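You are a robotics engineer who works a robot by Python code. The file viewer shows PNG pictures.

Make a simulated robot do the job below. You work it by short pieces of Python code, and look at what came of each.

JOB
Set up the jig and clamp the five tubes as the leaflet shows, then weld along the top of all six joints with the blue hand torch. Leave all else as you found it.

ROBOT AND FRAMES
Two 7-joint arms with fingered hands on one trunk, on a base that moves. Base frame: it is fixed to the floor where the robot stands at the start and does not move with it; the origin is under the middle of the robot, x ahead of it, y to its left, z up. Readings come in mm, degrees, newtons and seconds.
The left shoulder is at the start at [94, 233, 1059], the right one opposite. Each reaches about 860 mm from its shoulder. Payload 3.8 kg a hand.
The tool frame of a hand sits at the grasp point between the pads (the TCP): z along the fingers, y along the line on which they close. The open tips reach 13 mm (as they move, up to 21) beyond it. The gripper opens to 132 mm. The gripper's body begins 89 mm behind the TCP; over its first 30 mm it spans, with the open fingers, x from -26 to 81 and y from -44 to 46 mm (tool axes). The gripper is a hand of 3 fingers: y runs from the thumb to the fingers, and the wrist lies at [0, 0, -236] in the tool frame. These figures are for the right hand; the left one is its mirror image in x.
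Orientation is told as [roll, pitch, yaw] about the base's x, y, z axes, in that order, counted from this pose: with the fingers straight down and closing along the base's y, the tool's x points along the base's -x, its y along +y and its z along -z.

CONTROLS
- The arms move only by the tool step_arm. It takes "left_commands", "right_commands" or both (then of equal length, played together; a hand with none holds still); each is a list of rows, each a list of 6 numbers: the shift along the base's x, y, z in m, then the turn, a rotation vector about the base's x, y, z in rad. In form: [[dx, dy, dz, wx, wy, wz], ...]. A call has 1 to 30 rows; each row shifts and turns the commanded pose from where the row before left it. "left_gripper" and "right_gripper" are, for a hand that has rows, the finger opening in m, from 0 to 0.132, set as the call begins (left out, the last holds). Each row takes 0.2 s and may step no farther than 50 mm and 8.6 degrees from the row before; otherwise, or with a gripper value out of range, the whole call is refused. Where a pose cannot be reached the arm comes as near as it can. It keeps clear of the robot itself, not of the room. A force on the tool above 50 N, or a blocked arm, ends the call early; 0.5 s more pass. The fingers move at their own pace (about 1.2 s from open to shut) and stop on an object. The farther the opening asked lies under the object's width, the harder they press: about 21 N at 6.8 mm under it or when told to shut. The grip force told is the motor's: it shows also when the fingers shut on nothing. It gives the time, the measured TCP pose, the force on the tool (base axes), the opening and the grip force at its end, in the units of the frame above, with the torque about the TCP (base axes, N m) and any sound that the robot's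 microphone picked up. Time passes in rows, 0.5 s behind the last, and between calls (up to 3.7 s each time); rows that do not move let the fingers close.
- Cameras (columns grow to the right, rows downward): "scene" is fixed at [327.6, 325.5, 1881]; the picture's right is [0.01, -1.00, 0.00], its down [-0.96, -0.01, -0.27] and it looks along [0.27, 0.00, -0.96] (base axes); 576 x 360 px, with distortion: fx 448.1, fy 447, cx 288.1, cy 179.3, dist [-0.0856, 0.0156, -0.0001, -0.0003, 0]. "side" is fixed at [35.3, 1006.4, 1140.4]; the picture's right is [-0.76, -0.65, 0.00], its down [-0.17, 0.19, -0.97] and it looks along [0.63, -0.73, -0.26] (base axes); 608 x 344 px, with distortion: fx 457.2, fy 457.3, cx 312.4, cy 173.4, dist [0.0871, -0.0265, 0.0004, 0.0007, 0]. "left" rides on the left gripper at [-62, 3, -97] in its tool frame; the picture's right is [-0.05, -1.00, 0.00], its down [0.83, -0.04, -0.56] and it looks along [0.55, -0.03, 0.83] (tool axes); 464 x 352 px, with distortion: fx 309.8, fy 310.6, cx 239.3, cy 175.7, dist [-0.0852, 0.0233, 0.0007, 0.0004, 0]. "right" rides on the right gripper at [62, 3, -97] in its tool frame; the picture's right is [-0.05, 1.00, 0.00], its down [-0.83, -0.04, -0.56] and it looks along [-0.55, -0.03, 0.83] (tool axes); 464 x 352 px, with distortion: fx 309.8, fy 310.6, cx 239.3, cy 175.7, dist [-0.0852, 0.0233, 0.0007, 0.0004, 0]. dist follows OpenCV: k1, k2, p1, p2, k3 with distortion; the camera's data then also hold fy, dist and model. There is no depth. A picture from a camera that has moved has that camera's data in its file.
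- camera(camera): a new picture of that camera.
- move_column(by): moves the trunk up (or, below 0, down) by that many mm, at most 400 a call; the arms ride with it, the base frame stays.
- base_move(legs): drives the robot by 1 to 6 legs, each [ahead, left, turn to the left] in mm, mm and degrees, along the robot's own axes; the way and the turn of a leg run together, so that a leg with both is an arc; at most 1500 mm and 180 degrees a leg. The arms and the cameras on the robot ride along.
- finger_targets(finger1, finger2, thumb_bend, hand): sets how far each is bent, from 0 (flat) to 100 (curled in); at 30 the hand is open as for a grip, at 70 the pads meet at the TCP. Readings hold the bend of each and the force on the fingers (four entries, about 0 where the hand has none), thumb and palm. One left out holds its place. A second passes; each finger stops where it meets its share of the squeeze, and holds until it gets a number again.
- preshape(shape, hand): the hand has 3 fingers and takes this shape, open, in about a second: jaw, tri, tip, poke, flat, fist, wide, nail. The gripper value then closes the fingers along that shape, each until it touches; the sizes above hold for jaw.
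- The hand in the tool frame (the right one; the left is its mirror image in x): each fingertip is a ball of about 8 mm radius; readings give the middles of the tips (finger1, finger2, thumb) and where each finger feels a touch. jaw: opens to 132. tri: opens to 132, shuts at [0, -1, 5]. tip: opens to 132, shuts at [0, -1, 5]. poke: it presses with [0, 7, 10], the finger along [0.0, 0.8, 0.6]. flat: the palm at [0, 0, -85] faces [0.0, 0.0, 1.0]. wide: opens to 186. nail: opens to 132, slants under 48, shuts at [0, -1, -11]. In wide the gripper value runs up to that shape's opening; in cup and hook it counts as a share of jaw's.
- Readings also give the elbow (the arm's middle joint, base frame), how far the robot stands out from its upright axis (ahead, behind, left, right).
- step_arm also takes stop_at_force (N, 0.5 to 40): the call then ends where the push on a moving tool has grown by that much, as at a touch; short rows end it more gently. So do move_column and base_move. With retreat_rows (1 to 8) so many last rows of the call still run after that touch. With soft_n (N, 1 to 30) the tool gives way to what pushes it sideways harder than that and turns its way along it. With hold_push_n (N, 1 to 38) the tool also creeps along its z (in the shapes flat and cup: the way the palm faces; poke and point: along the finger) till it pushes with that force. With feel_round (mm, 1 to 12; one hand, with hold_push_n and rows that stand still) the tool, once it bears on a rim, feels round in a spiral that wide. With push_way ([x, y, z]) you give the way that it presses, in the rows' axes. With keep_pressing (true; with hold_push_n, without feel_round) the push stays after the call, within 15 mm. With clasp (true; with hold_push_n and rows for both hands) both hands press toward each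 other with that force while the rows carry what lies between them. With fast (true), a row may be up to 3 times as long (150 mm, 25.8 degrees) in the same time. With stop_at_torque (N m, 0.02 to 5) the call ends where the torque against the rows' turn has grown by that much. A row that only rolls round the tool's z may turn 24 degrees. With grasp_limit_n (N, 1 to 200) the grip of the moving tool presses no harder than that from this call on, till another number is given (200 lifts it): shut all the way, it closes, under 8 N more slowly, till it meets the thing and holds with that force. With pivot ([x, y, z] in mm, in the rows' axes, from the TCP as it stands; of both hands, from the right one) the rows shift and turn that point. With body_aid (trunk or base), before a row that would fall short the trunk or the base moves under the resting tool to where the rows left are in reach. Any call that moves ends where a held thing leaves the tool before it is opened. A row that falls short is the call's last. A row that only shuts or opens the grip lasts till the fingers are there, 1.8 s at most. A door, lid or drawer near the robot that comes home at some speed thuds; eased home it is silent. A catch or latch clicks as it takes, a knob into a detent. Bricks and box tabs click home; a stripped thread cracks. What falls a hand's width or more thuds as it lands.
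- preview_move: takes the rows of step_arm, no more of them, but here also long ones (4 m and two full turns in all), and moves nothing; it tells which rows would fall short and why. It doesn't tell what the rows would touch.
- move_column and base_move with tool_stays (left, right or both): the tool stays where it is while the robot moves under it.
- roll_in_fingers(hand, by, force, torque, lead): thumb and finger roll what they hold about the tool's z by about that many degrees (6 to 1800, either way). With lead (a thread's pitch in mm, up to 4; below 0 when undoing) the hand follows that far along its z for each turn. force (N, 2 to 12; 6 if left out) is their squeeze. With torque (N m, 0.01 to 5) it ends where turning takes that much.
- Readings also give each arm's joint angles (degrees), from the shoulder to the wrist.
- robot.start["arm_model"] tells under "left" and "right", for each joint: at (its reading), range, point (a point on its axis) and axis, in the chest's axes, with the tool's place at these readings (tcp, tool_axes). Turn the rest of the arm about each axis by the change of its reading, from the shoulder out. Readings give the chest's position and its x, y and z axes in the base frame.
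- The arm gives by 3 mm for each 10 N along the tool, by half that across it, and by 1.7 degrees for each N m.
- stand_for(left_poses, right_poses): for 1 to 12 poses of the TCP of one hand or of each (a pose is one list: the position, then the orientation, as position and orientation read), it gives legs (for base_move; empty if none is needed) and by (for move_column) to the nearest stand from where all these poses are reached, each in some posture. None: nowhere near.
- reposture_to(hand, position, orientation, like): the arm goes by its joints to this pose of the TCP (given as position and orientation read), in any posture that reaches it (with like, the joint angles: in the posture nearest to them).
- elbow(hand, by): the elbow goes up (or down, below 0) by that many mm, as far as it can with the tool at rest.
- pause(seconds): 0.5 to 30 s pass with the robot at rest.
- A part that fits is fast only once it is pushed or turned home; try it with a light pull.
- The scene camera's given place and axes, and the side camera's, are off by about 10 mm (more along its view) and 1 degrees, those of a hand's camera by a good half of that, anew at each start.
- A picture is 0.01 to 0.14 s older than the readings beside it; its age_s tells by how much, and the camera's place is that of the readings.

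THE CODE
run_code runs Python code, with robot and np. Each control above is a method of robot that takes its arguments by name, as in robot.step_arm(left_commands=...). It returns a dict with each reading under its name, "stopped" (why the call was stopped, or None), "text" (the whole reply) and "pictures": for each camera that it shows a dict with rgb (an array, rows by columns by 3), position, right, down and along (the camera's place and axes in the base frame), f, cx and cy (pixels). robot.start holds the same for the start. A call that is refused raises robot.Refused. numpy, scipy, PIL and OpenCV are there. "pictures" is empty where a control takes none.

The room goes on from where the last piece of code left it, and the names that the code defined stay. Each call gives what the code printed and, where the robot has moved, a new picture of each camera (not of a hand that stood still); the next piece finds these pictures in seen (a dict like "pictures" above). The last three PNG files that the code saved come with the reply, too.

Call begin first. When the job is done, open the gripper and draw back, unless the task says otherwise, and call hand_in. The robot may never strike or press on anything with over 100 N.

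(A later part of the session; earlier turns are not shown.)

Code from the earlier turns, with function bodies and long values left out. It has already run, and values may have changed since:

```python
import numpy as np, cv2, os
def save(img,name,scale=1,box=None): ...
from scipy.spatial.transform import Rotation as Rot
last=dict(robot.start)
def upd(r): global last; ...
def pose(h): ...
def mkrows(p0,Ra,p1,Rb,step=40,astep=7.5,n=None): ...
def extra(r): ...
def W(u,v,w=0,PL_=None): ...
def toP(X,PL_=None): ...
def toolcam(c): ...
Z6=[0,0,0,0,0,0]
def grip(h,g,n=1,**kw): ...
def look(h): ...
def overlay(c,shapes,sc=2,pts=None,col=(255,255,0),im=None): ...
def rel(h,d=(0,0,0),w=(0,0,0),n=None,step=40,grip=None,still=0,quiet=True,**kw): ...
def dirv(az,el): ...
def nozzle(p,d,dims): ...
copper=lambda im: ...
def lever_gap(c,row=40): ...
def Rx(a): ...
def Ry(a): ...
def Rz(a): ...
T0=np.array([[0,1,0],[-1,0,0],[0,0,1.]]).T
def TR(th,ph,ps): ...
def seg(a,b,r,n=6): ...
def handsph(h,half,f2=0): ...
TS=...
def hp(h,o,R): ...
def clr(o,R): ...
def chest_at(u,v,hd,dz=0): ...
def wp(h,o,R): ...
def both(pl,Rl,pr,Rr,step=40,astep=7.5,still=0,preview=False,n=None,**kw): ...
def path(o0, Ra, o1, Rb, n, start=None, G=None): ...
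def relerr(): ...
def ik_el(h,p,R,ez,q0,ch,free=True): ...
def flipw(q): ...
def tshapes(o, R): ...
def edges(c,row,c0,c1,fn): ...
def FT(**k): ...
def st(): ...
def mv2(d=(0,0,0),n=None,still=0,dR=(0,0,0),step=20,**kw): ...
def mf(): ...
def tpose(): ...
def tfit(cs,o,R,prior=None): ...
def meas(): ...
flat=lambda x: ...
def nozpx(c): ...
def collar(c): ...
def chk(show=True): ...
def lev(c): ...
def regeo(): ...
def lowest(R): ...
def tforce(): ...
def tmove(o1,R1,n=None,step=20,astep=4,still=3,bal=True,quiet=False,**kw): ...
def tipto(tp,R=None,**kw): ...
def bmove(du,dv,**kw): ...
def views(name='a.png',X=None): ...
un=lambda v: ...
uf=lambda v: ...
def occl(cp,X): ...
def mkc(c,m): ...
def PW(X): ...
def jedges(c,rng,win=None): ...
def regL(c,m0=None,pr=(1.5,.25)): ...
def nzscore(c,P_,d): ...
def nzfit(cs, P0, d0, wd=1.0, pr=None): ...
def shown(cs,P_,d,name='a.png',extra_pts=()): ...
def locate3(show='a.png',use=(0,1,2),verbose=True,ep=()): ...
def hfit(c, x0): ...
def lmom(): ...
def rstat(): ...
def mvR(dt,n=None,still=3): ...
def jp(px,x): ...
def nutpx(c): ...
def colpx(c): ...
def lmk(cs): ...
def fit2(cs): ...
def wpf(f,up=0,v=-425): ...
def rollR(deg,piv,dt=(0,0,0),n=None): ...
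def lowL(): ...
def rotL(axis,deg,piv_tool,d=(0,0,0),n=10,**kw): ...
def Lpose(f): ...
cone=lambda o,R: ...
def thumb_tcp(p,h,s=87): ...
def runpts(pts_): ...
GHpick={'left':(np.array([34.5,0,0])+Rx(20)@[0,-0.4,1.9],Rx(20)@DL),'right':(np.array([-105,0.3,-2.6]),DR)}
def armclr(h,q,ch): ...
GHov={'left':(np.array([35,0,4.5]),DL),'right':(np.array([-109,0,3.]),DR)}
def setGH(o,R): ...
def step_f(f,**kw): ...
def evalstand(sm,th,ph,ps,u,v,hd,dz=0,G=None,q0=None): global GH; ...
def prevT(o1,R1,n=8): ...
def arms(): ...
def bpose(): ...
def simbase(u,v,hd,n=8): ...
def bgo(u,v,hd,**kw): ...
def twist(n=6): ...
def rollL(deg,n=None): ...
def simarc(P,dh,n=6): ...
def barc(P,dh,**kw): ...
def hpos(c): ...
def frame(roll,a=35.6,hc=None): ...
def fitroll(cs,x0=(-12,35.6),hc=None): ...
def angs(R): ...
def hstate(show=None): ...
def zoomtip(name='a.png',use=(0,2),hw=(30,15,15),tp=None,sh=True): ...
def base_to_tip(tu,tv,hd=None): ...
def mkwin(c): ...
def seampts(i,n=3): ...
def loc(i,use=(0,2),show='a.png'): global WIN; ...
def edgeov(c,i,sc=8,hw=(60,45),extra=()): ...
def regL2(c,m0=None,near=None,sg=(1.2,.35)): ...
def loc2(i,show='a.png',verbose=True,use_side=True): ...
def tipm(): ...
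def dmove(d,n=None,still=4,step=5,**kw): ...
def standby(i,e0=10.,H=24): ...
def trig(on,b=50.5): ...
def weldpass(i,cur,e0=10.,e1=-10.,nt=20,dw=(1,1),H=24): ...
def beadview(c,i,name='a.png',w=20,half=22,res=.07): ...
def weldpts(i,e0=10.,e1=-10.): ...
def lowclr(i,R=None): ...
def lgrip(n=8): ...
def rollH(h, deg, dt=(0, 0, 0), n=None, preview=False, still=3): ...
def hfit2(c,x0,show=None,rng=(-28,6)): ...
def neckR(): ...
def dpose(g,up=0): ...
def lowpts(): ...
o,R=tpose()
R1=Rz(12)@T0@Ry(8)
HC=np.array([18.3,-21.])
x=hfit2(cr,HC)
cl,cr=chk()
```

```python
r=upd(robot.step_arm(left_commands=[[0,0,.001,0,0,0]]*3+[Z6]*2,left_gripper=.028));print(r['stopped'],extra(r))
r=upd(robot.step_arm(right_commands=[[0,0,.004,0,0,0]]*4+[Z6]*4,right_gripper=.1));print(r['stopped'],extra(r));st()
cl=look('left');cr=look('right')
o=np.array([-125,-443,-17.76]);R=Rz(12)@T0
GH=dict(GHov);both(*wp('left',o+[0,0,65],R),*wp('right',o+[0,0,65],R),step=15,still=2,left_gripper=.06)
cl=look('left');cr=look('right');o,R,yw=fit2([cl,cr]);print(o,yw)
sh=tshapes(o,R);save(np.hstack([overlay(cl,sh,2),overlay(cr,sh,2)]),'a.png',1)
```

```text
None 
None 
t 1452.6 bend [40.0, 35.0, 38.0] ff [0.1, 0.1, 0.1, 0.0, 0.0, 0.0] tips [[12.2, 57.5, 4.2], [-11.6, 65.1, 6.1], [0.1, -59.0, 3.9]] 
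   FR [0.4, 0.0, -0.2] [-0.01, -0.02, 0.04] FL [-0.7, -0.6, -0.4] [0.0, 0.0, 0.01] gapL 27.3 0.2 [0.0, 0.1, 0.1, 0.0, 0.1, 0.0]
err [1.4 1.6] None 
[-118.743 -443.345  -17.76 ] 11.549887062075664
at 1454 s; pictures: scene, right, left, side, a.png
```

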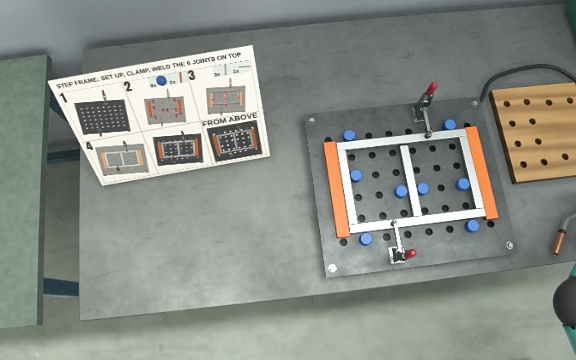

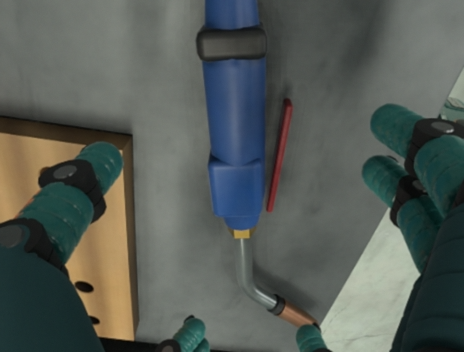

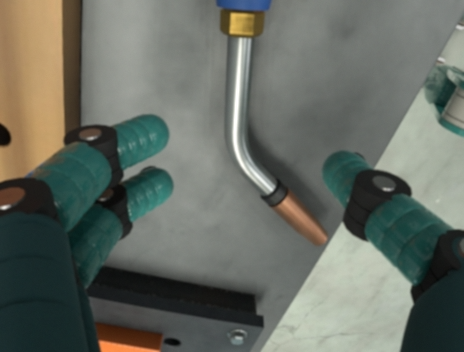

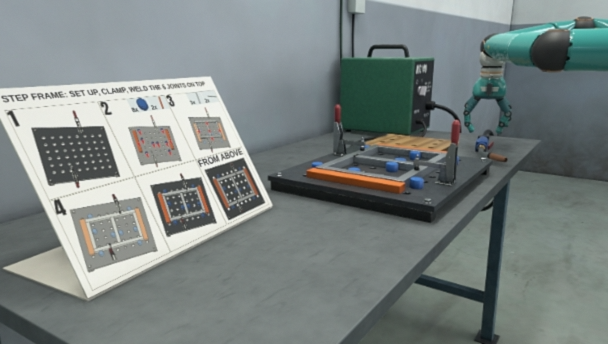

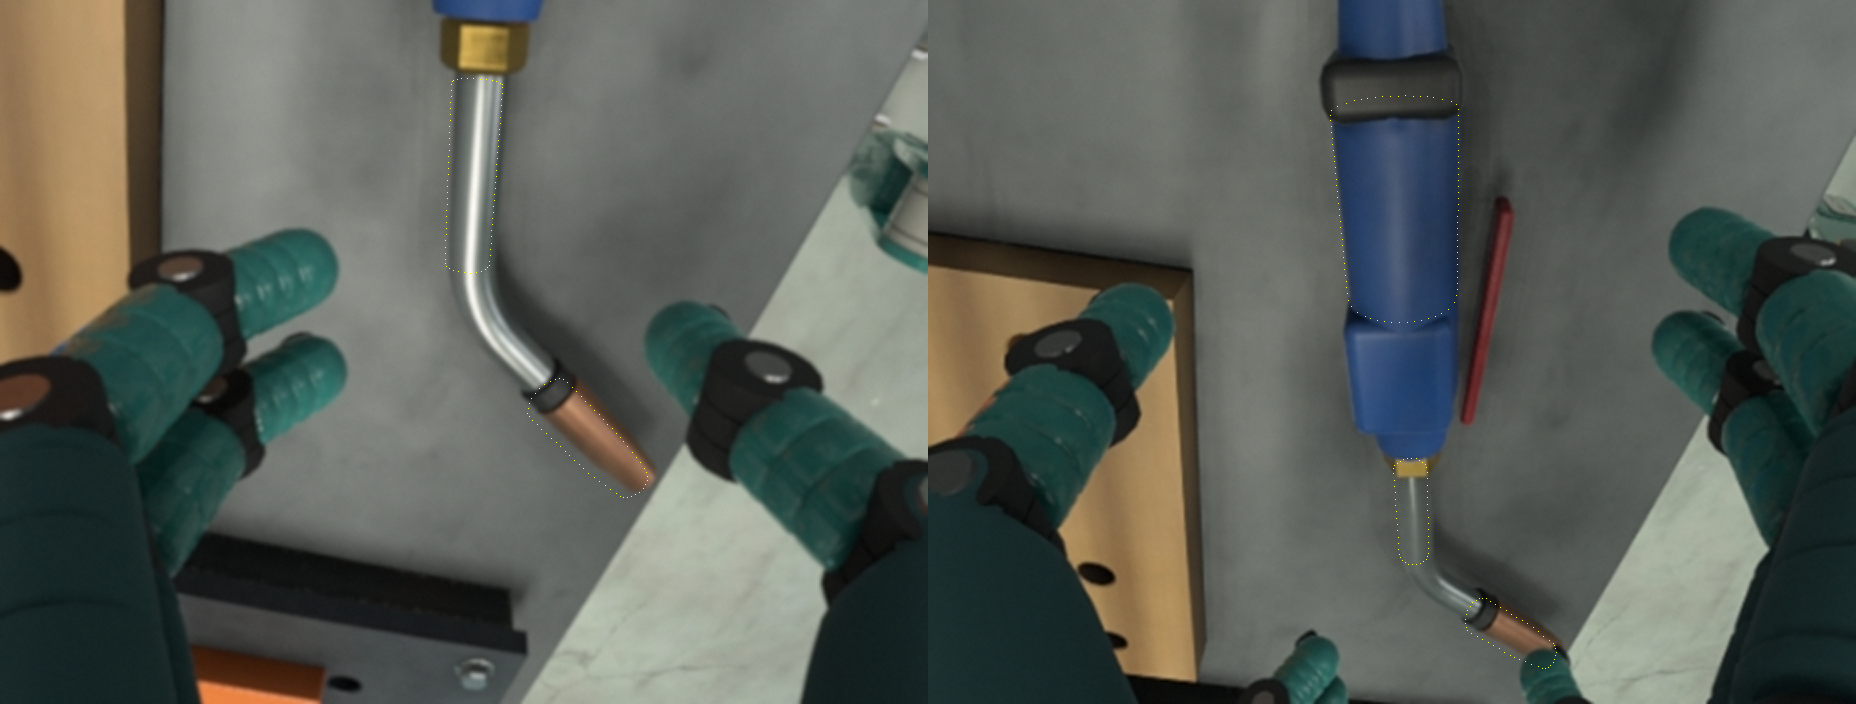

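```python
O5,R5=o.copy(),R.copy()
GH={'left':(GHpick['left'][0]+[0,0,.3],GHpick['left'][1]),'right':(np.array([-104.5,0.3,-1.3]),GHpick['right'][1])}
grip('left',24,n=2)
FT(finger1=55,finger2=45,thumb_bend=55)
for upz in (30,10):
    up=np.array([0,0,upz]);r=both(*wp('left',O5+up,R5),*wp('right',O5+up,R5),step=10,astep=4,still=2)
print(last['left_joint angles'],last['right_joint angles'])
cl=look('left');cr=look('right');tl=toolcam(cl);tr=toolcam(cr);meas()
sh=tshapes(O5,R5);save(np.hstack([overlay(cl,sh,2),overlay(cr,sh,2)]),'b.png',1)
```

```text
t 1456.8 bend [55.0, 45.0, 55.0] ff [0.1, 0.1, 0.0, 0.0, 0.0, 0.0] tips [[11.3, 32.9, 5.5], [-12.0, 50.1, 4.8], [-0.2, -34.6, 4.0]] 
   FR [0.8, -1.0, 0.9] [-0.02, 0.01, 0.01] FL [0.7, 0.3, 0.0] [-0.04, -0.02, -0.02] gapL 23.3 0.1 [0.0, 0.0, 0.0, 0.1, 0.0, 0.0]
err [1.4 0.7] None 
err [1.6 1.5] None 
[103.1, 25.4, -70.6, 39.1, 98.9, -100.6, 47.2] [112.2, 36.1, -93.5, 64.4, 103.2, -75.9, -141.0]
R 20 [195.  273.9] [49.823 -0.521  9.442] 26.9
R 125 [197.2 283.8] [10.577 -0.353  9.442] 35.1
R 160 [202.4 282.7] [-5.992 -0.237  9.442] 34.9
R 220 [214.2 281.2] [-40.817   0.781   9.442] 33.3
at 1460 s; pictures: scene, right, left, side, a.png, b.png
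```

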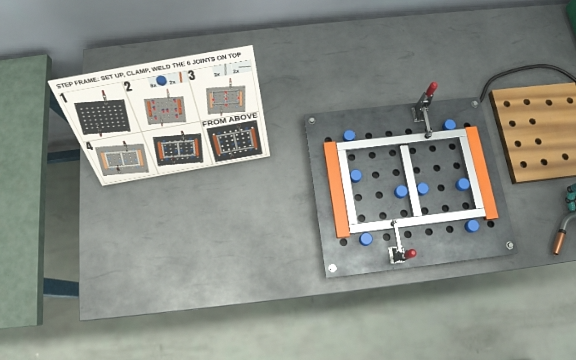

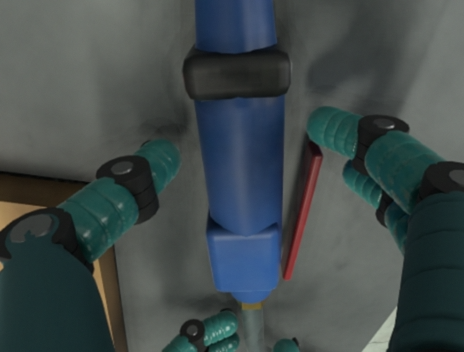

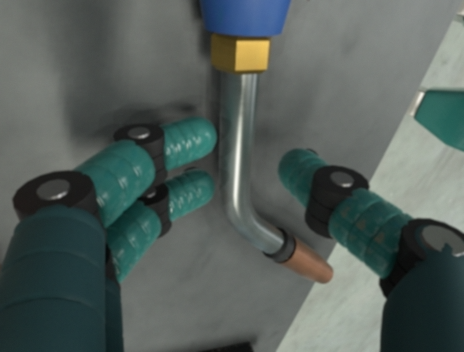

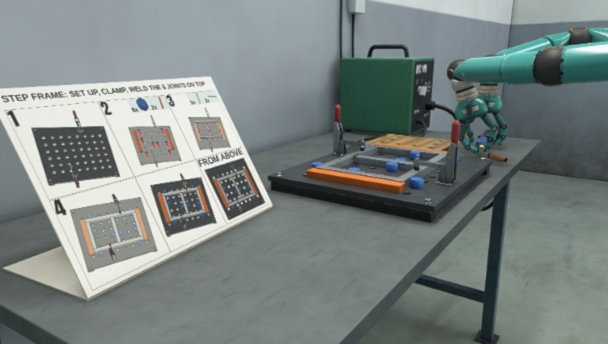

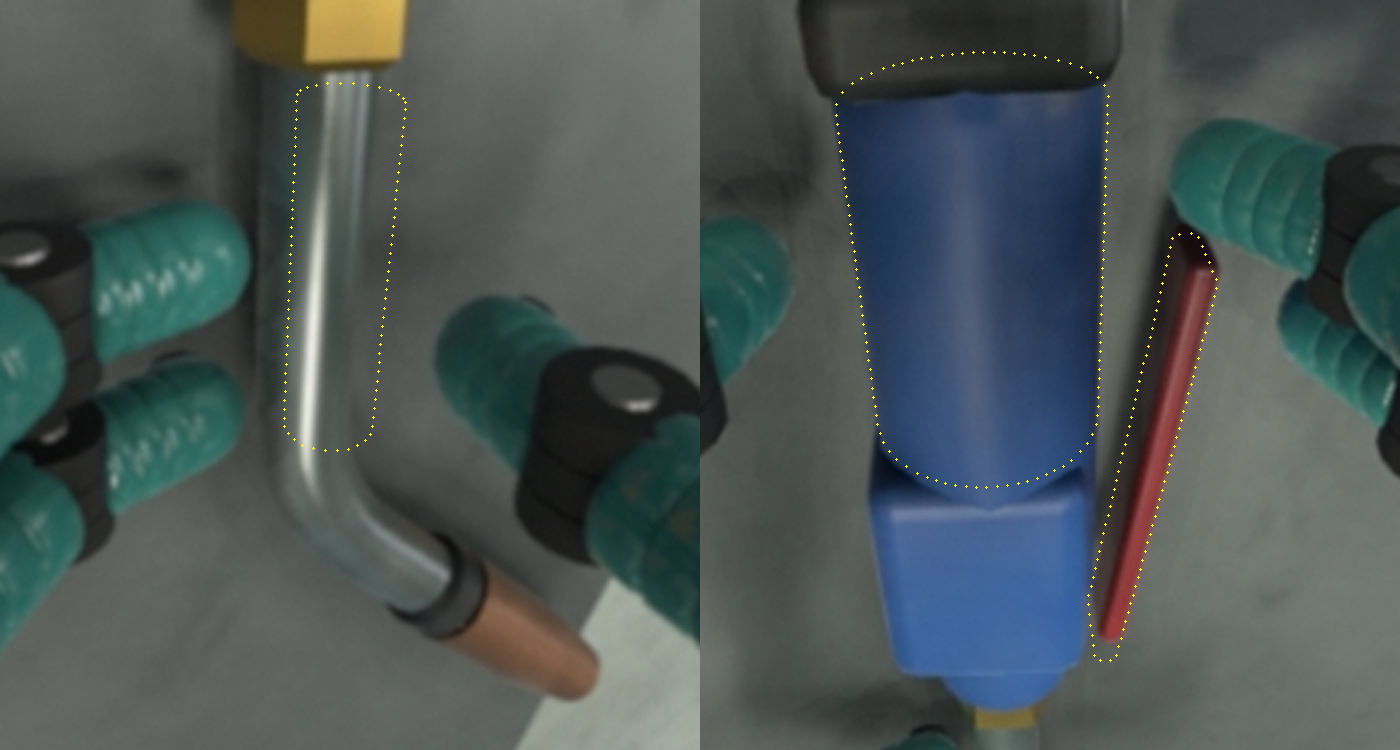

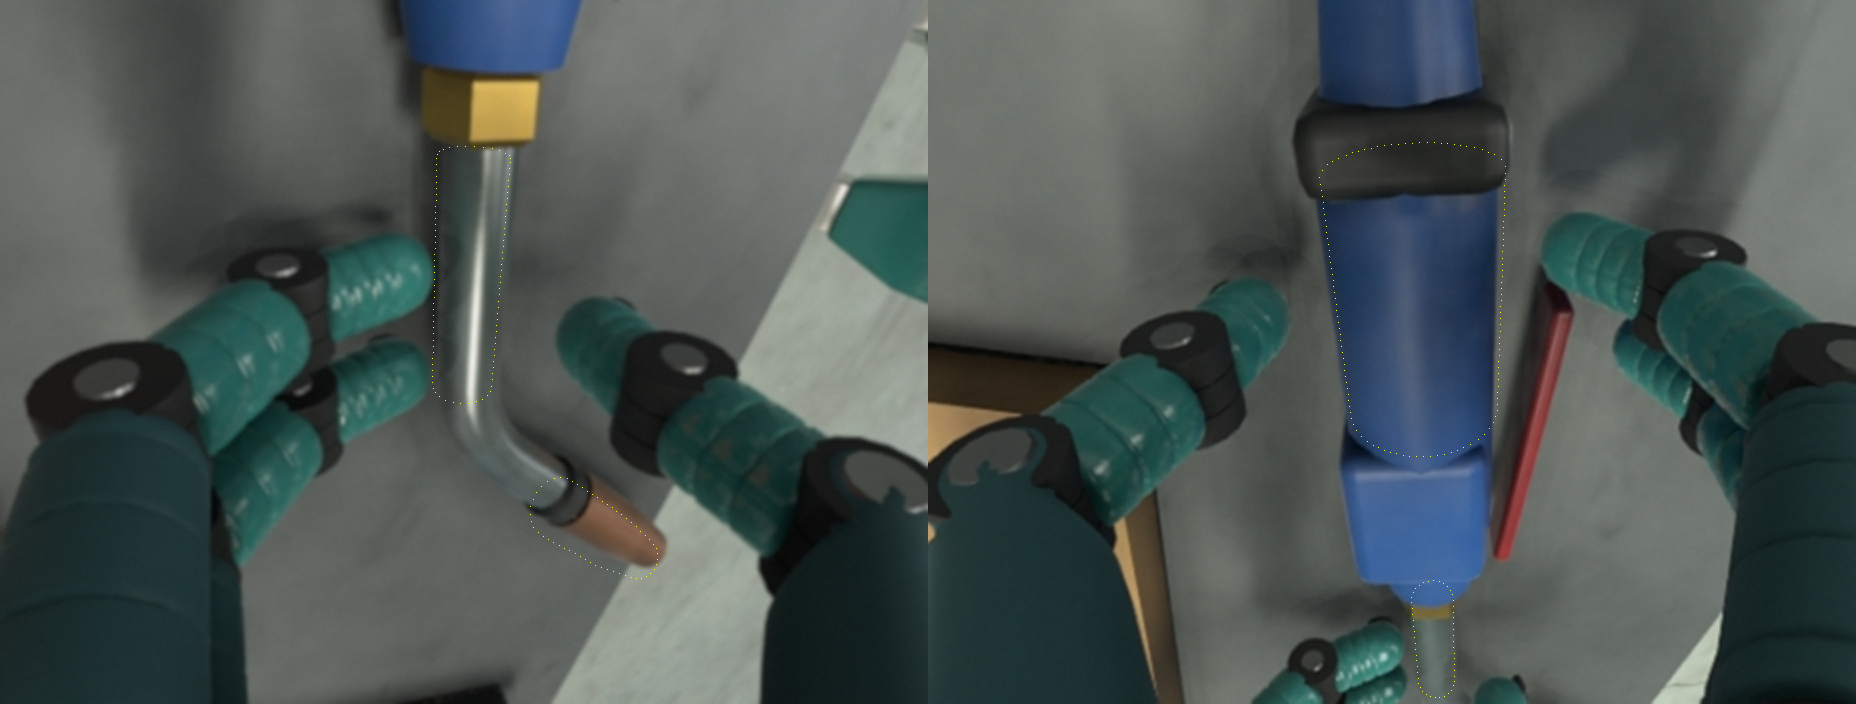

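```python
r=both(*wp('left',O5+[0,0,.5],R5),*wp('right',O5+[0,0,.3],R5),step=4,astep=4,still=3,stop_at_force=4)
def gripstat():
    for h in('left','right'):
        p,Rh=pose(h);a=34.5 if h=='left' else -104.5
        print(h,p.round(1),'axis in tool',(Rh.T@(W(*(O5+R5@np.array([a,0,0])))-p)).round(1))
gripstat();print(lowpts(),mf())
cl=look('left');cr=look('right');tl=toolcam(cl);tr=toolcam(cr);meas()
```

```text
err [1.1 1.5] None 
left [ 547.9 -374.5  842.7] axis in tool [-0.4 -0.9  3.2]
right [ 589.9 -508.4  839.9] axis in tool [-0.9 -1.1 -0.1]
([[2, 1, 17], [6, 6, 8]], 1) (array([-0.33,  0.  ,  0.04]), array([-0.1 , -0.1 , -0.06]))
R 20 [187.7 272.6] [51.147 -1.585 -1.095] 26.3
R 125 [189.4 284.1] [15.482 -1.458 -1.095] 34.9
R 160 [194.9 283. ] [ 0.424 -1.422 -1.095] 34.8
R 220 [204.5 281.5] [-31.201  -1.186  -1.095] 34.8
at 1461 s; pictures: scene, right, left, side, a.png
```

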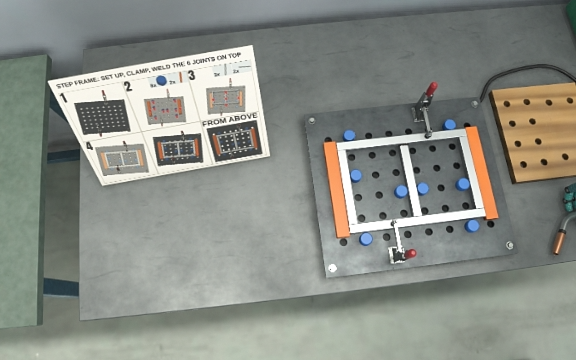

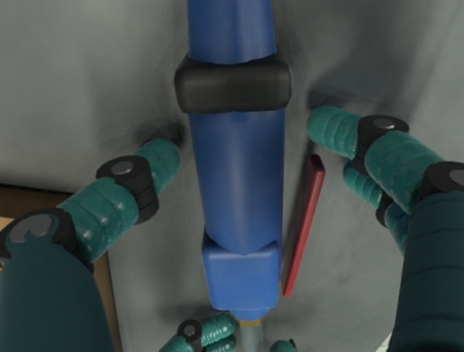

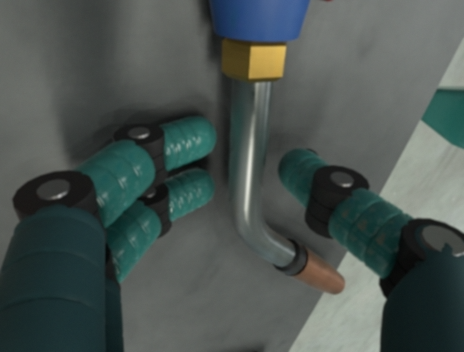

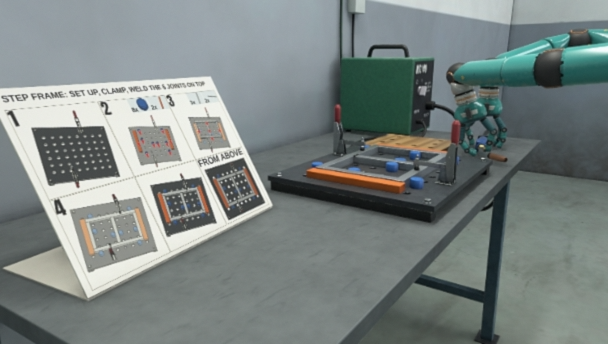

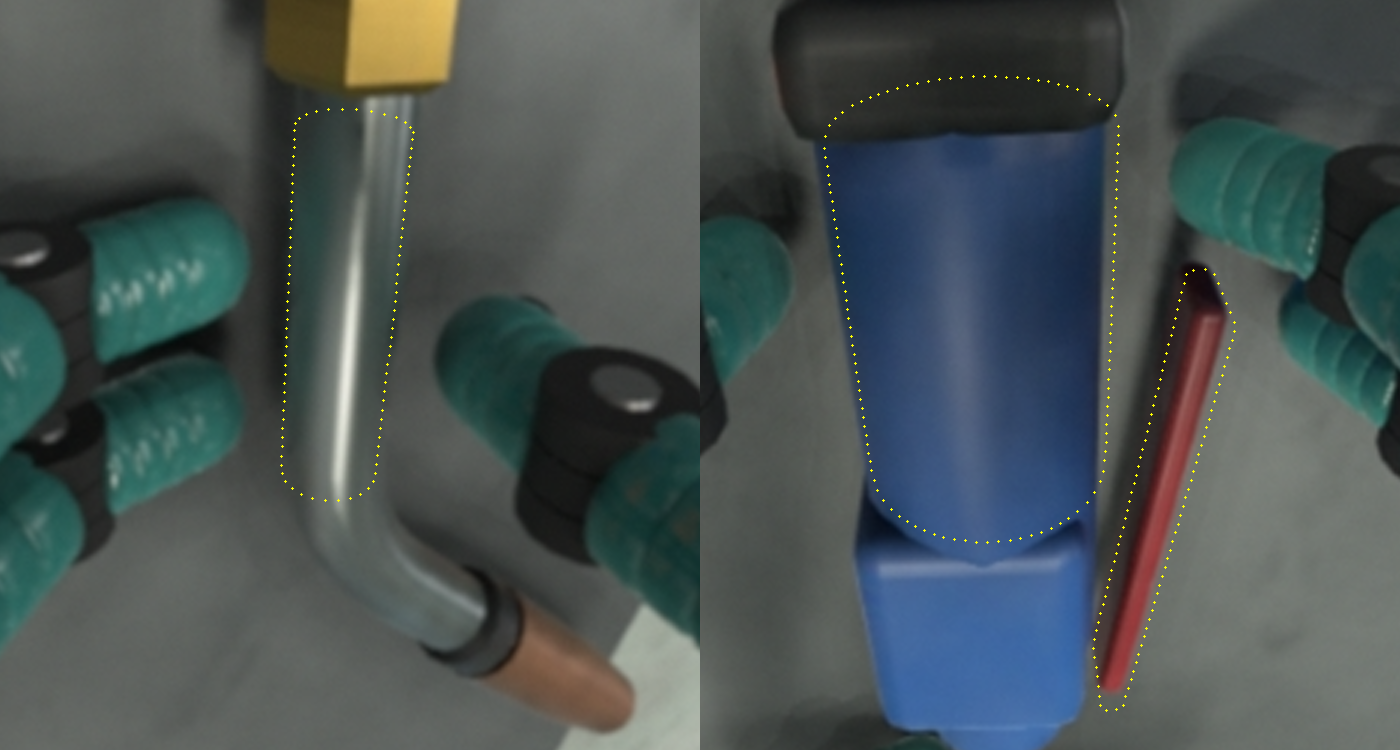

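```python
rel('right',pose('right')[1]@np.array([-1.,-1.2,.7]),n=2,still=2,quiet=True)
grip('left',18,n=2);rel('left',[0,0,-.6],n=1,still=2,quiet=True)
gripstat();print(lowpts())
grip('left',0,n=4);st()
FT(finger1=59,finger2=50,thumb_bend=59.5)
FT(finger1=63.5,finger2=52,thumb_bend=62.5)
upd(robot.pause(seconds=.5));st();lgrip(4)
cl,cr=chk()
```

```text
left [ 547.9 -374.5  842.8] axis in tool [-0.4 -0.9  3.3]
right [ 590.1 -506.3  838.7] axis in tool [ 1.1 -0.2 -1.3]
([[4, 4, 17], [5, 5, 6]], 0)
t 1465.9 bend [55.0, 45.0, 55.0] ff [0.0, 0.0, 0.0, 0.0, 0.0, 0.1] tips [[11.3, 32.9, 5.5], [-12.0, 50.1, 4.8], [-0.2, -34.6, 4.0]] 
   FR [0.1, -0.3, -0.2] [-0.01, 0.02, -0.02] FL [-0.7, 0.5, 0.0] [0.0, -0.02, -0.02] gapL 9.8 20.6 [9.0, 10.2, 0.1, 0.0, 19.2, 0.0]
t 1466.8 bend [59.0, 50.0, 59.0] ff [0.0, 0.1, 0.1, 0.0, 0.0, 0.0] tips [[12.2, 25.8, 5.0], [-12.3, 41.1, 6.3], [0.1, -27.1, 4.3]] 
   FR [-0.5, -0.5, 0.2] [-0.03, 0.0, -0.01] FL [-1.7, 0.2, -0.8] [-0.01, -0.02, 0.03] gapL 9.8 21.0 [9.1, 10.2, 0.0, 0.1, 19.2, 0.0]
t 1467.9 bend [62.0, 53.0, 62.0] ff [8.1, 1.8, 0.1, 0.0, 9.0, 0.0] tips [[12.5, 20.6, 6.9], [-12.3, 35.8, 5.0], [0.2, -23.9, 5.7]] 
   FR [-0.6, -1.0, -0.5] [-0.04, 0.03, -0.06] FL [0.2, 0.3, 0.8] [-0.01, -0.01, 0.03] gapL 9.8 21.3 [9.9, 9.7, 0.0, 0.0, 19.4, 0.0]
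t 1468.5 bend [62.0, 53.0, 62.0] ff [8.1, 2.0, 0.1, 0.0, 9.9, 0.0] tips [[11.5, 22.7, 5.7], [-12.3, 35.8, 5.0], [0.2, -23.9, 5.7]] 
   FR [0.3, -0.5, 0.2] [-0.01, 0.03, -0.05] FL [-1.6, -0.3, -0.2] [-0.01, 0.02, 0.04] gapL 9.8 21.1 [9.8, 9.8, 0.1, 0.1, 19.4, 0.1]
touch [[-11.9, 8.4, 4.9], [11.2, 7.2, 5.2], [-0.1, -6.1, 4.0]] z 4.54 M [-0.006 -0.004 -0.02 ] tips [[-12.4, 12.1, 5.4], [12.4, 12.9, 5.5], [-0.1, -12.3, 4.6]] 9.8
nozzle [ 317.9  276.8 1071. ] handle [ 59.  108.1 190.5 277.1 205.3 282.9] touchR [[11.7, 15.7, 5.6], [-11.4, 29.8, 5.4], [-0.4, -16.8, 3.5]] touchL [[-12.0, 7.8, 5.3], [11.5, 6.8, 5.8], [-0.4, -6.0, 3.7]]
at 1471 s; pictures: scene, right, left, side, a.png
```

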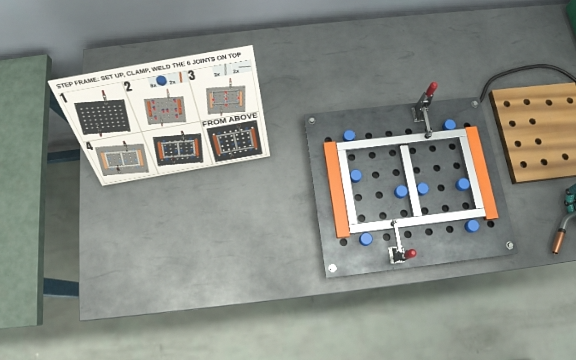

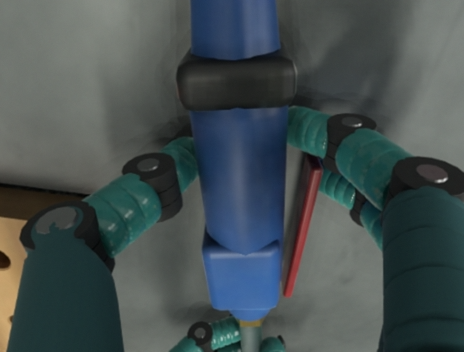

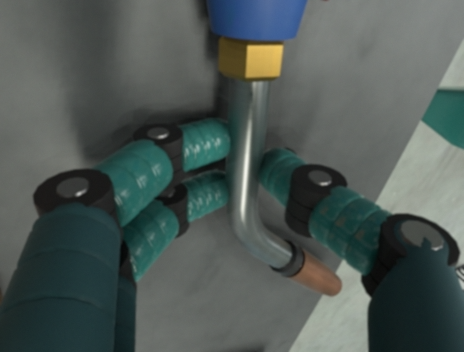

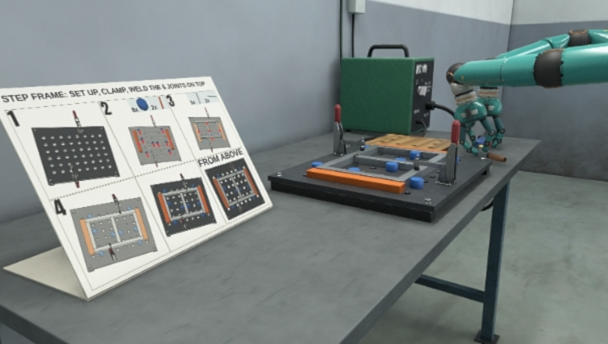

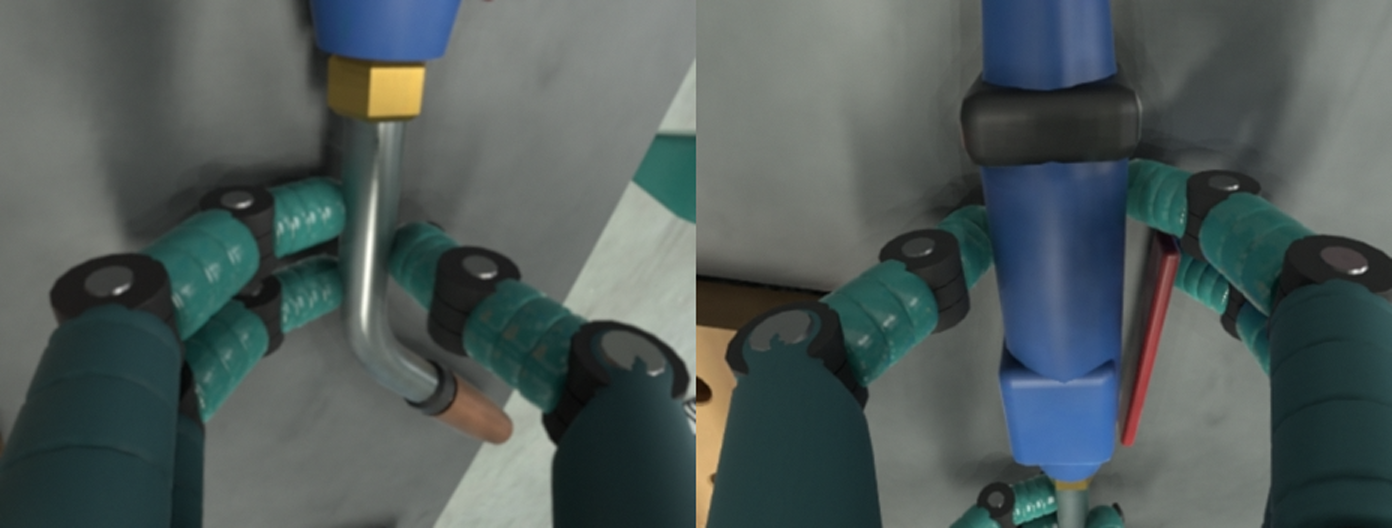

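```python
GAM=0.
def yawR(g1,n=None,still=3,piv=(12,17.5,0),quiet=False):
    # turn the right hand about its own z through finger 1's contact: + presses the lever
    global GAM
    dg=g1-GAM;o,R=tpose();p,Rh=pose('right');c=p+Rh@np.array(piv,float);n=n or max(1,int(abs(dg)/2));rows=[];pv,Rv=p,Rh
    for k in range(1,n+1):
        Qk=Rot.from_rotvec(Rh[:,2]*np.radians(dg*k/n)).as_matrix();pn=c+Qk@(p-c);Rn=Qk@Rh
        rows+=mkrows(pv,Rv,pn,Rn,n=1);pv,Rv=pn,Rn
    r=upd(robot.step_arm(left_commands=[Z6]*(n+still),right_commands=rows+[Z6]*still));GAM=g1
    g,G=GH['right'];q=Rz(dg);pv=np.array(piv,float);GH['right']=(g+G@(pv-q@pv),G@q)
    ck='click' in r['text'];print('yaw',g1,'click',ck,r['stopped'],extra(r),'ffR',last['right_finger forces'][:5])
    if not quiet: rstat()
    return ck
GH=dict(GH);setGH(O5,R5);print(GH)
yawR(-5);cl,cr=chk()
```

```text
{'left': (array([34.924, -1.98 ,  2.497]), array([[ 1.   , -0.006,  0.006],
       [-0.008, -0.939,  0.344],
       [ 0.003, -0.344, -0.939]])), 'right': (array([-103.544,    0.252,   -1.303]), array([[-1.   ,  0.001, -0.003],
       [ 0.001,  1.   , -0.002],
       [ 0.003, -0.002, -1.   ]]))}
yaw -5 click False None  ffR [7.7, 0.0, 0.0, 0.0, 9.6]
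FL [ 0.5  0.2 -0.3] FR [-1.5 -1.2 -0.1] ML(tool) [ 0.05 -0.02 -0.01] ff [7.7, 0.0, 0.0, 0.0, 9.6] [9.9, 9.9, 0.0, 0.1, 19.8] gapL 9.9 touch [[12.0, 17.7, 4.9], None, [-1.0, -17.8, 2.6]]
nozzle [ 317.2  277.6 1053. ] handle [ 55.9 105.8 203.2 290.8 198.2 277.1] touchR [[12.0, 17.7, 4.9], None, [-1.0, -17.8, 2.6]] touchL [[-12.3, 8.2, 4.3], [10.6, 6.1, 5.2], [0.1, -7.2, 4.2]]
at 1472 s; pictures: scene, right, side, a.png
```

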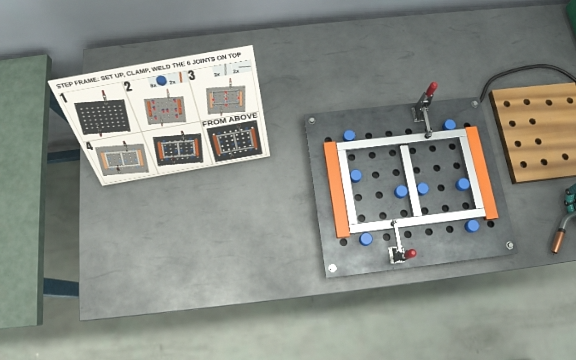

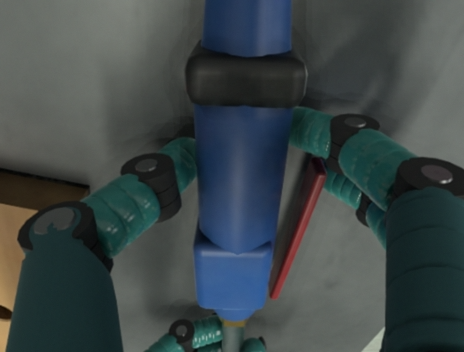

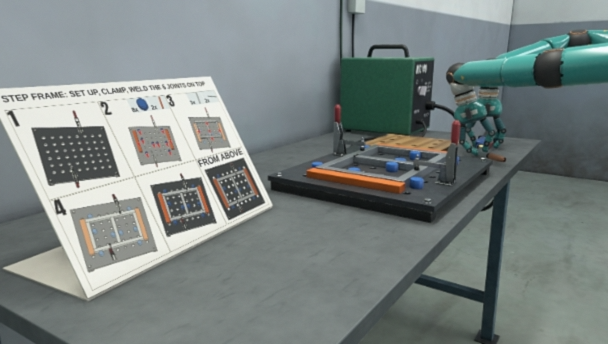

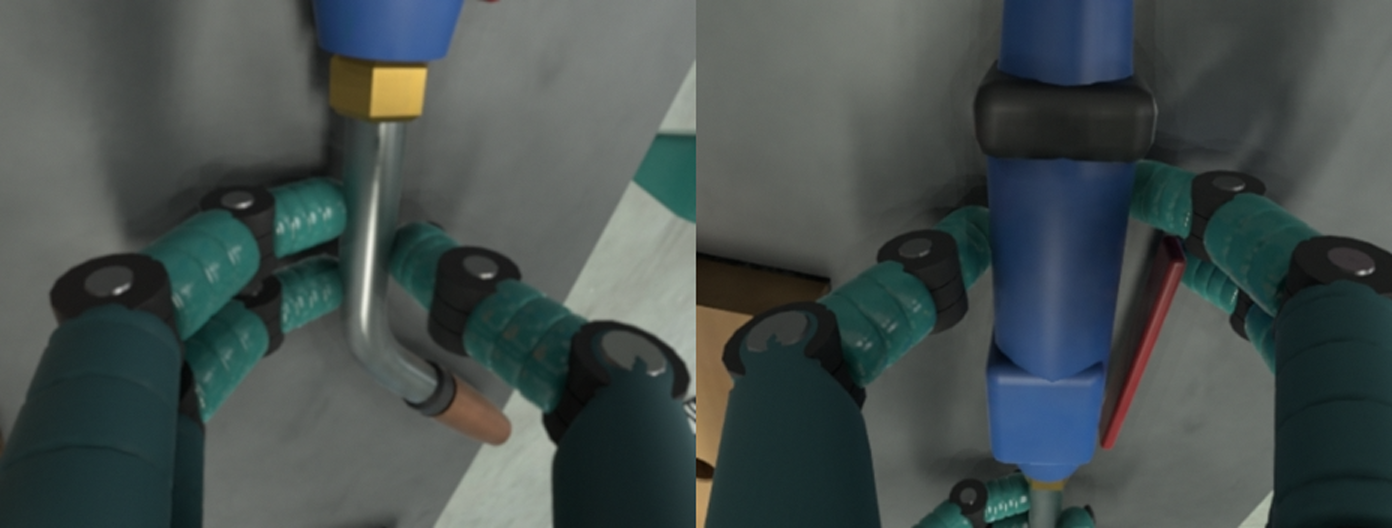

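```python
mv2([0,0,15],n=5,still=4);rstat();regeo()
for f in (0.1,0.25,0.4):
    r=step_f(f);cr=look('right');print('     ',collar(cr)[:2],last['right_touch'])
    if r['stopped']:break
cl,cr=chk()
```

```text
FL [ 1.2  0.9 -2.1] FR [-2.6 -0.5 -4. ] ML(tool) [-0.01  0.01 -0.03] ff [8.0, 0.5, 0.0, 0.1, 9.4] [9.6, 10.0, 0.1, 0.0, 19.7] gapL 9.9 touch [[12.0, 18.1, 5.4], [-10.4, 31.3, 4.8], [-2.0, -16.9, 2.7]]
[-102.7      0.002   -2.279]
o [-132.8 -426.1   16.1] tip [-214.8 -290.5   -2.5] rel [ 1.6  1.  -0.4] FL [-0.5  1.7 -1.4] FR [-0.2 -0.7 -5.5] sum [ 0.1 -1.2 -6.9] None  [8.0, 0.5, 0.1, 0.0, 9.5] [9.4, 9.8, 0.1, 0.1, 20.3]
   f 0.1 [100.6, 37.3, -67.8, 61.9, 96.8, -96.1, 49.6] [117.6, 39.1, -95.3, 80.5, 96.0, -74.4, -123.7] [0.02 0.01 0.02]
      [ 55.3 105. ] [[11.5, 17.9, 5.0], [-10.1, 30.7, 5.6], [-0.6, -17.6, 2.9]]
o [-125.4 -424.2   41.3] tip [-217.  -302.7   -6.6] rel [ 0.4  2.  -0.6] FL [ 0.3  0.4 -0.7] FR [-0.   1.9 -5.8] sum [ 0.  -1.2 -6.8] None  [7.7, 1.6, 0.0, 0.1, 7.0] [10.2, 9.8, 0.0, 0.1, 19.8]
   f 0.25 [97.6, 47.2, -63.8, 80.0, 93.1, -86.2, 62.3] [122.8, 38.9, -97.2, 85.9, 86.6, -74.9, -122.3] [ 0.01  0.06 -0.08]
      [ 52.5 101.5] [[12.2, 17.1, 6.4], [-10.1, 30.0, 4.6], [-1.2, -18.2, 3.9]]
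o [-119.  -425.6   67. ] tip [-212.  -320.9   -9.4] rel [-0.8  3.2 -0.9] FL [-0.5  0.7 -0.6] FR [ 2.2  3.3 -6.1] sum [-0.2 -1.  -7.8] None  [8.5, 1.7, 0.0, 0.1, 7.2] [8.8, 10.8, 0.1, 0.0, 20.1]
   f 0.4 [95.2, 54.6, -62.0, 94.1, 86.5, -75.8, 74.6] [128.1, 39.0, -100.1, 91.9, 77.4, -75.3, -120.1] [0.05 0.04 0.06]
      [50.  99.1] [[12.0, 20.4, 6.1], [-10.3, 32.0, 6.5], [-1.2, -15.7, 4.0]]
nozzle [ 317.1  283.3 1018. ] handle [ 48.   99.1 215.7 299.6 200.1 278.2] touchR [[12.0, 20.4, 6.1], [-10.3, 32.0, 6.5], [-1.2, -15.7, 4.0]] touchL [[-12.4, 7.6, 5.2], [11.1, 7.0, 4.6], [0.4, -7.1, 4.5]]
at 1479 s; pictures: scene, right, left, side, a.png
```

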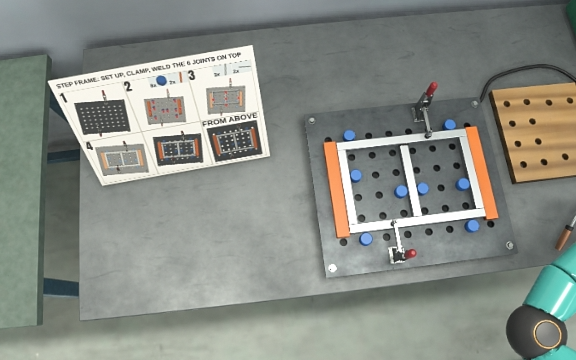

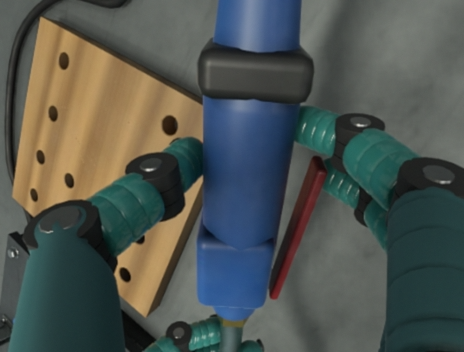

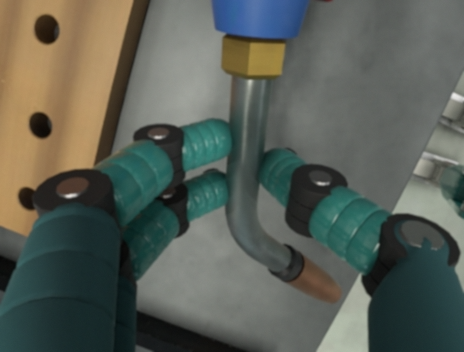

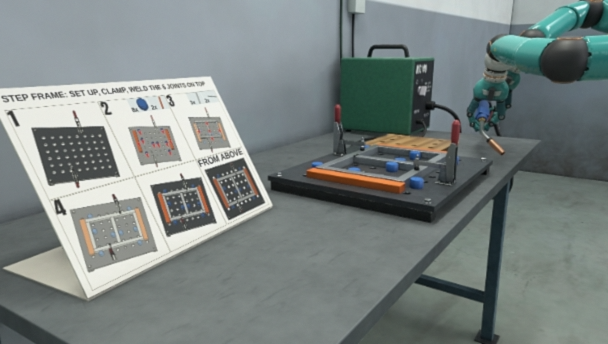

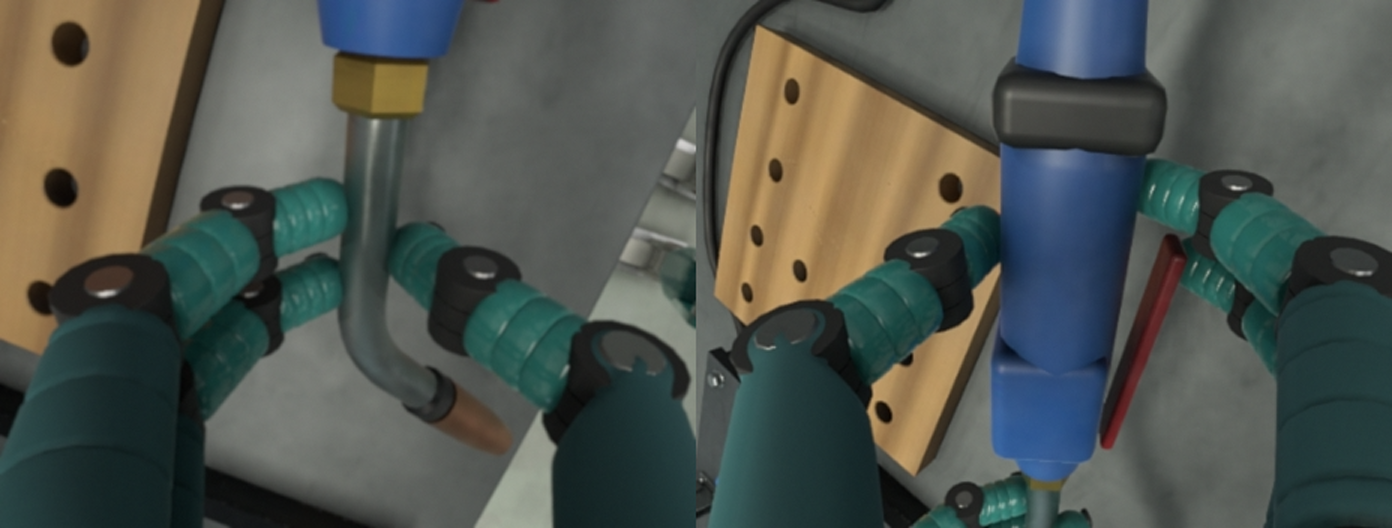

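```python
NK=np.array([0,0,3.3])
x=hfit2(cr,[4,0],'b.png',rng=(-28,12));print(x,neckR(),last['right_fingertips'])
T=[]
for i in range(5): upd(robot.pause(seconds=.5));T.append(last['right_touch'])
print(np.mean(np.array(T,float),0).round(1));twist(4);print(collar(look('right')))
```

```text
(array([ 0.867, -0.314]), np.float64(1.12), 89) [-137.51   -15.967   -3.507] [[11.5, 24.7, 6.9], [-12.4, 38.0, 4.2], [-0.3, -23.0, 4.5]]
[[ 11.8  19.9   6. ]
 [-10.   31.9   5.8]
 [ -1.2 -16.    3.6]]
twist L,R [0.023 0.014] sum 0.036 +- 0.017
[ 50.2  99.  215.7 299.8 199.9 277.8]
at 1484 s; pictures: scene, side, b.png
```

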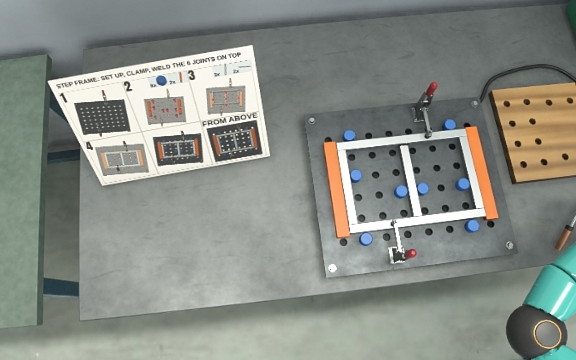

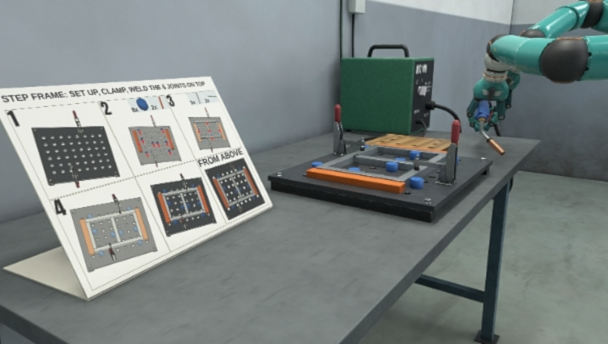

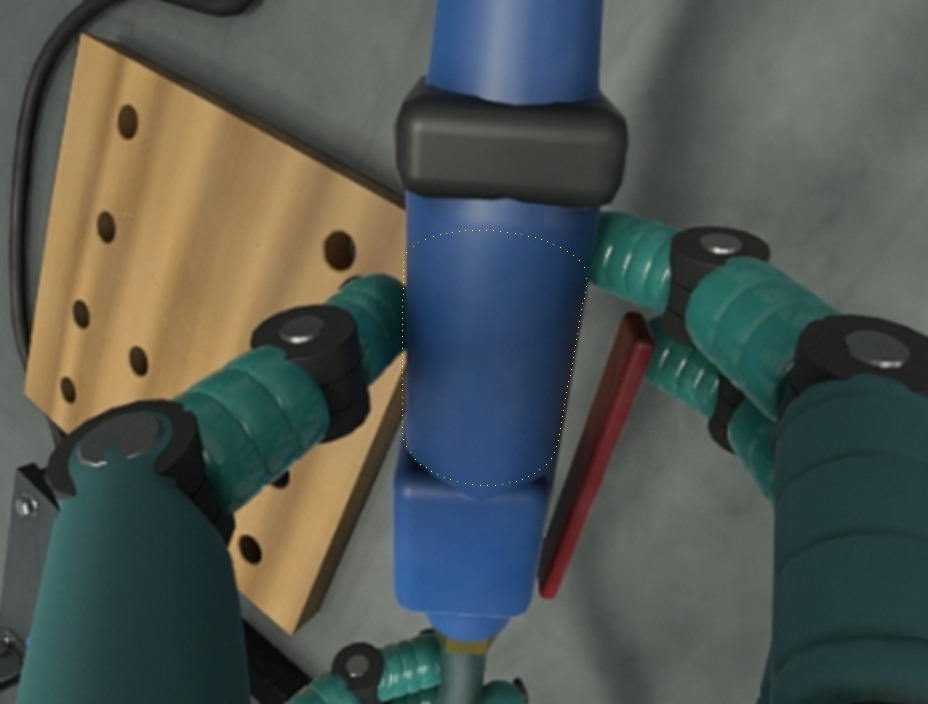

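```python
regeo()
for f in (0.6,0.8):
    r=step_f(f);cr=look('right');print('     ',collar(cr),last['right_touch'])
    if r['stopped']:break
cl,cr=chk();twist(3)
```

```text
[-103.529    3.27    -3.415]
o [-109.3 -424.2  102.1] tip [-194.8 -346.7   -8. ] rel [-0.9 -4.   0.5] FL [ 1.1 -0.2 -0.5] FR [ 2.5  5.1 -4.4] sum [-0.5 -0.6 -7.9] None  [8.9, 1.6, 0.1, 0.1, 5.4] [9.7, 10.8, 0.1, 0.0, 20.4]
   f 0.6 [91.9, 61.3, -60.2, 109.3, 70.4, -65.5, 94.5] [134.6, 39.4, -104.1, 99.2, 65.0, -75.5, -119.1] [ 0.06  0.04 -0.01]
      [ 50.5  97.6 213.8 296.  198.6 290.2] [[11.3, 18.7, 6.8], [-10.0, 32.2, 6.1], [-1.3, -16.5, 3.9]]
o [-101.4 -425.7  128.7] tip [-164.6 -377.5   -9.6] rel [-0.4 -1.6 -0.3] FL [ 0.5 -0.4 -0.8] FR [ 4.4  5.4 -2.4] sum [-0.2 -0.5 -7.6] None  [9.3, 1.8, 0.0, 0.0, 5.3] [9.9, 10.5, 0.0, 0.0, 20.2]
   f 0.8 [85.1, 62.1, -57.4, 120.5, 44.1, -63.3, 116.6] [138.6, 39.0, -108.4, 106.3, 49.2, -77.9, -117.1] [0.05 0.04 0.02]
      [ 50.6  97.6 215.6 297.5 199.8 278.9] [[12.2, 20.1, 7.3], [-10.1, 31.2, 5.1], [-1.2, -15.5, 3.8]]
nozzle [ 322.   291.6 1325. ] handle [ 50.6  97.7 215.6 297.5 199.8 278.9] touchR [[12.2, 20.1, 7.3], [-10.1, 31.2, 5.1], [-1.2, -15.5, 3.8]] touchL [[-11.6, 7.8, 5.5], [11.6, 7.4, 4.9], [-1.0, -5.8, 4.5]]
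twist L,R [0.043 0.06 ] sum 0.103 +- 0.011
at 1490 s; pictures: scene, right, left, side, a.png
```

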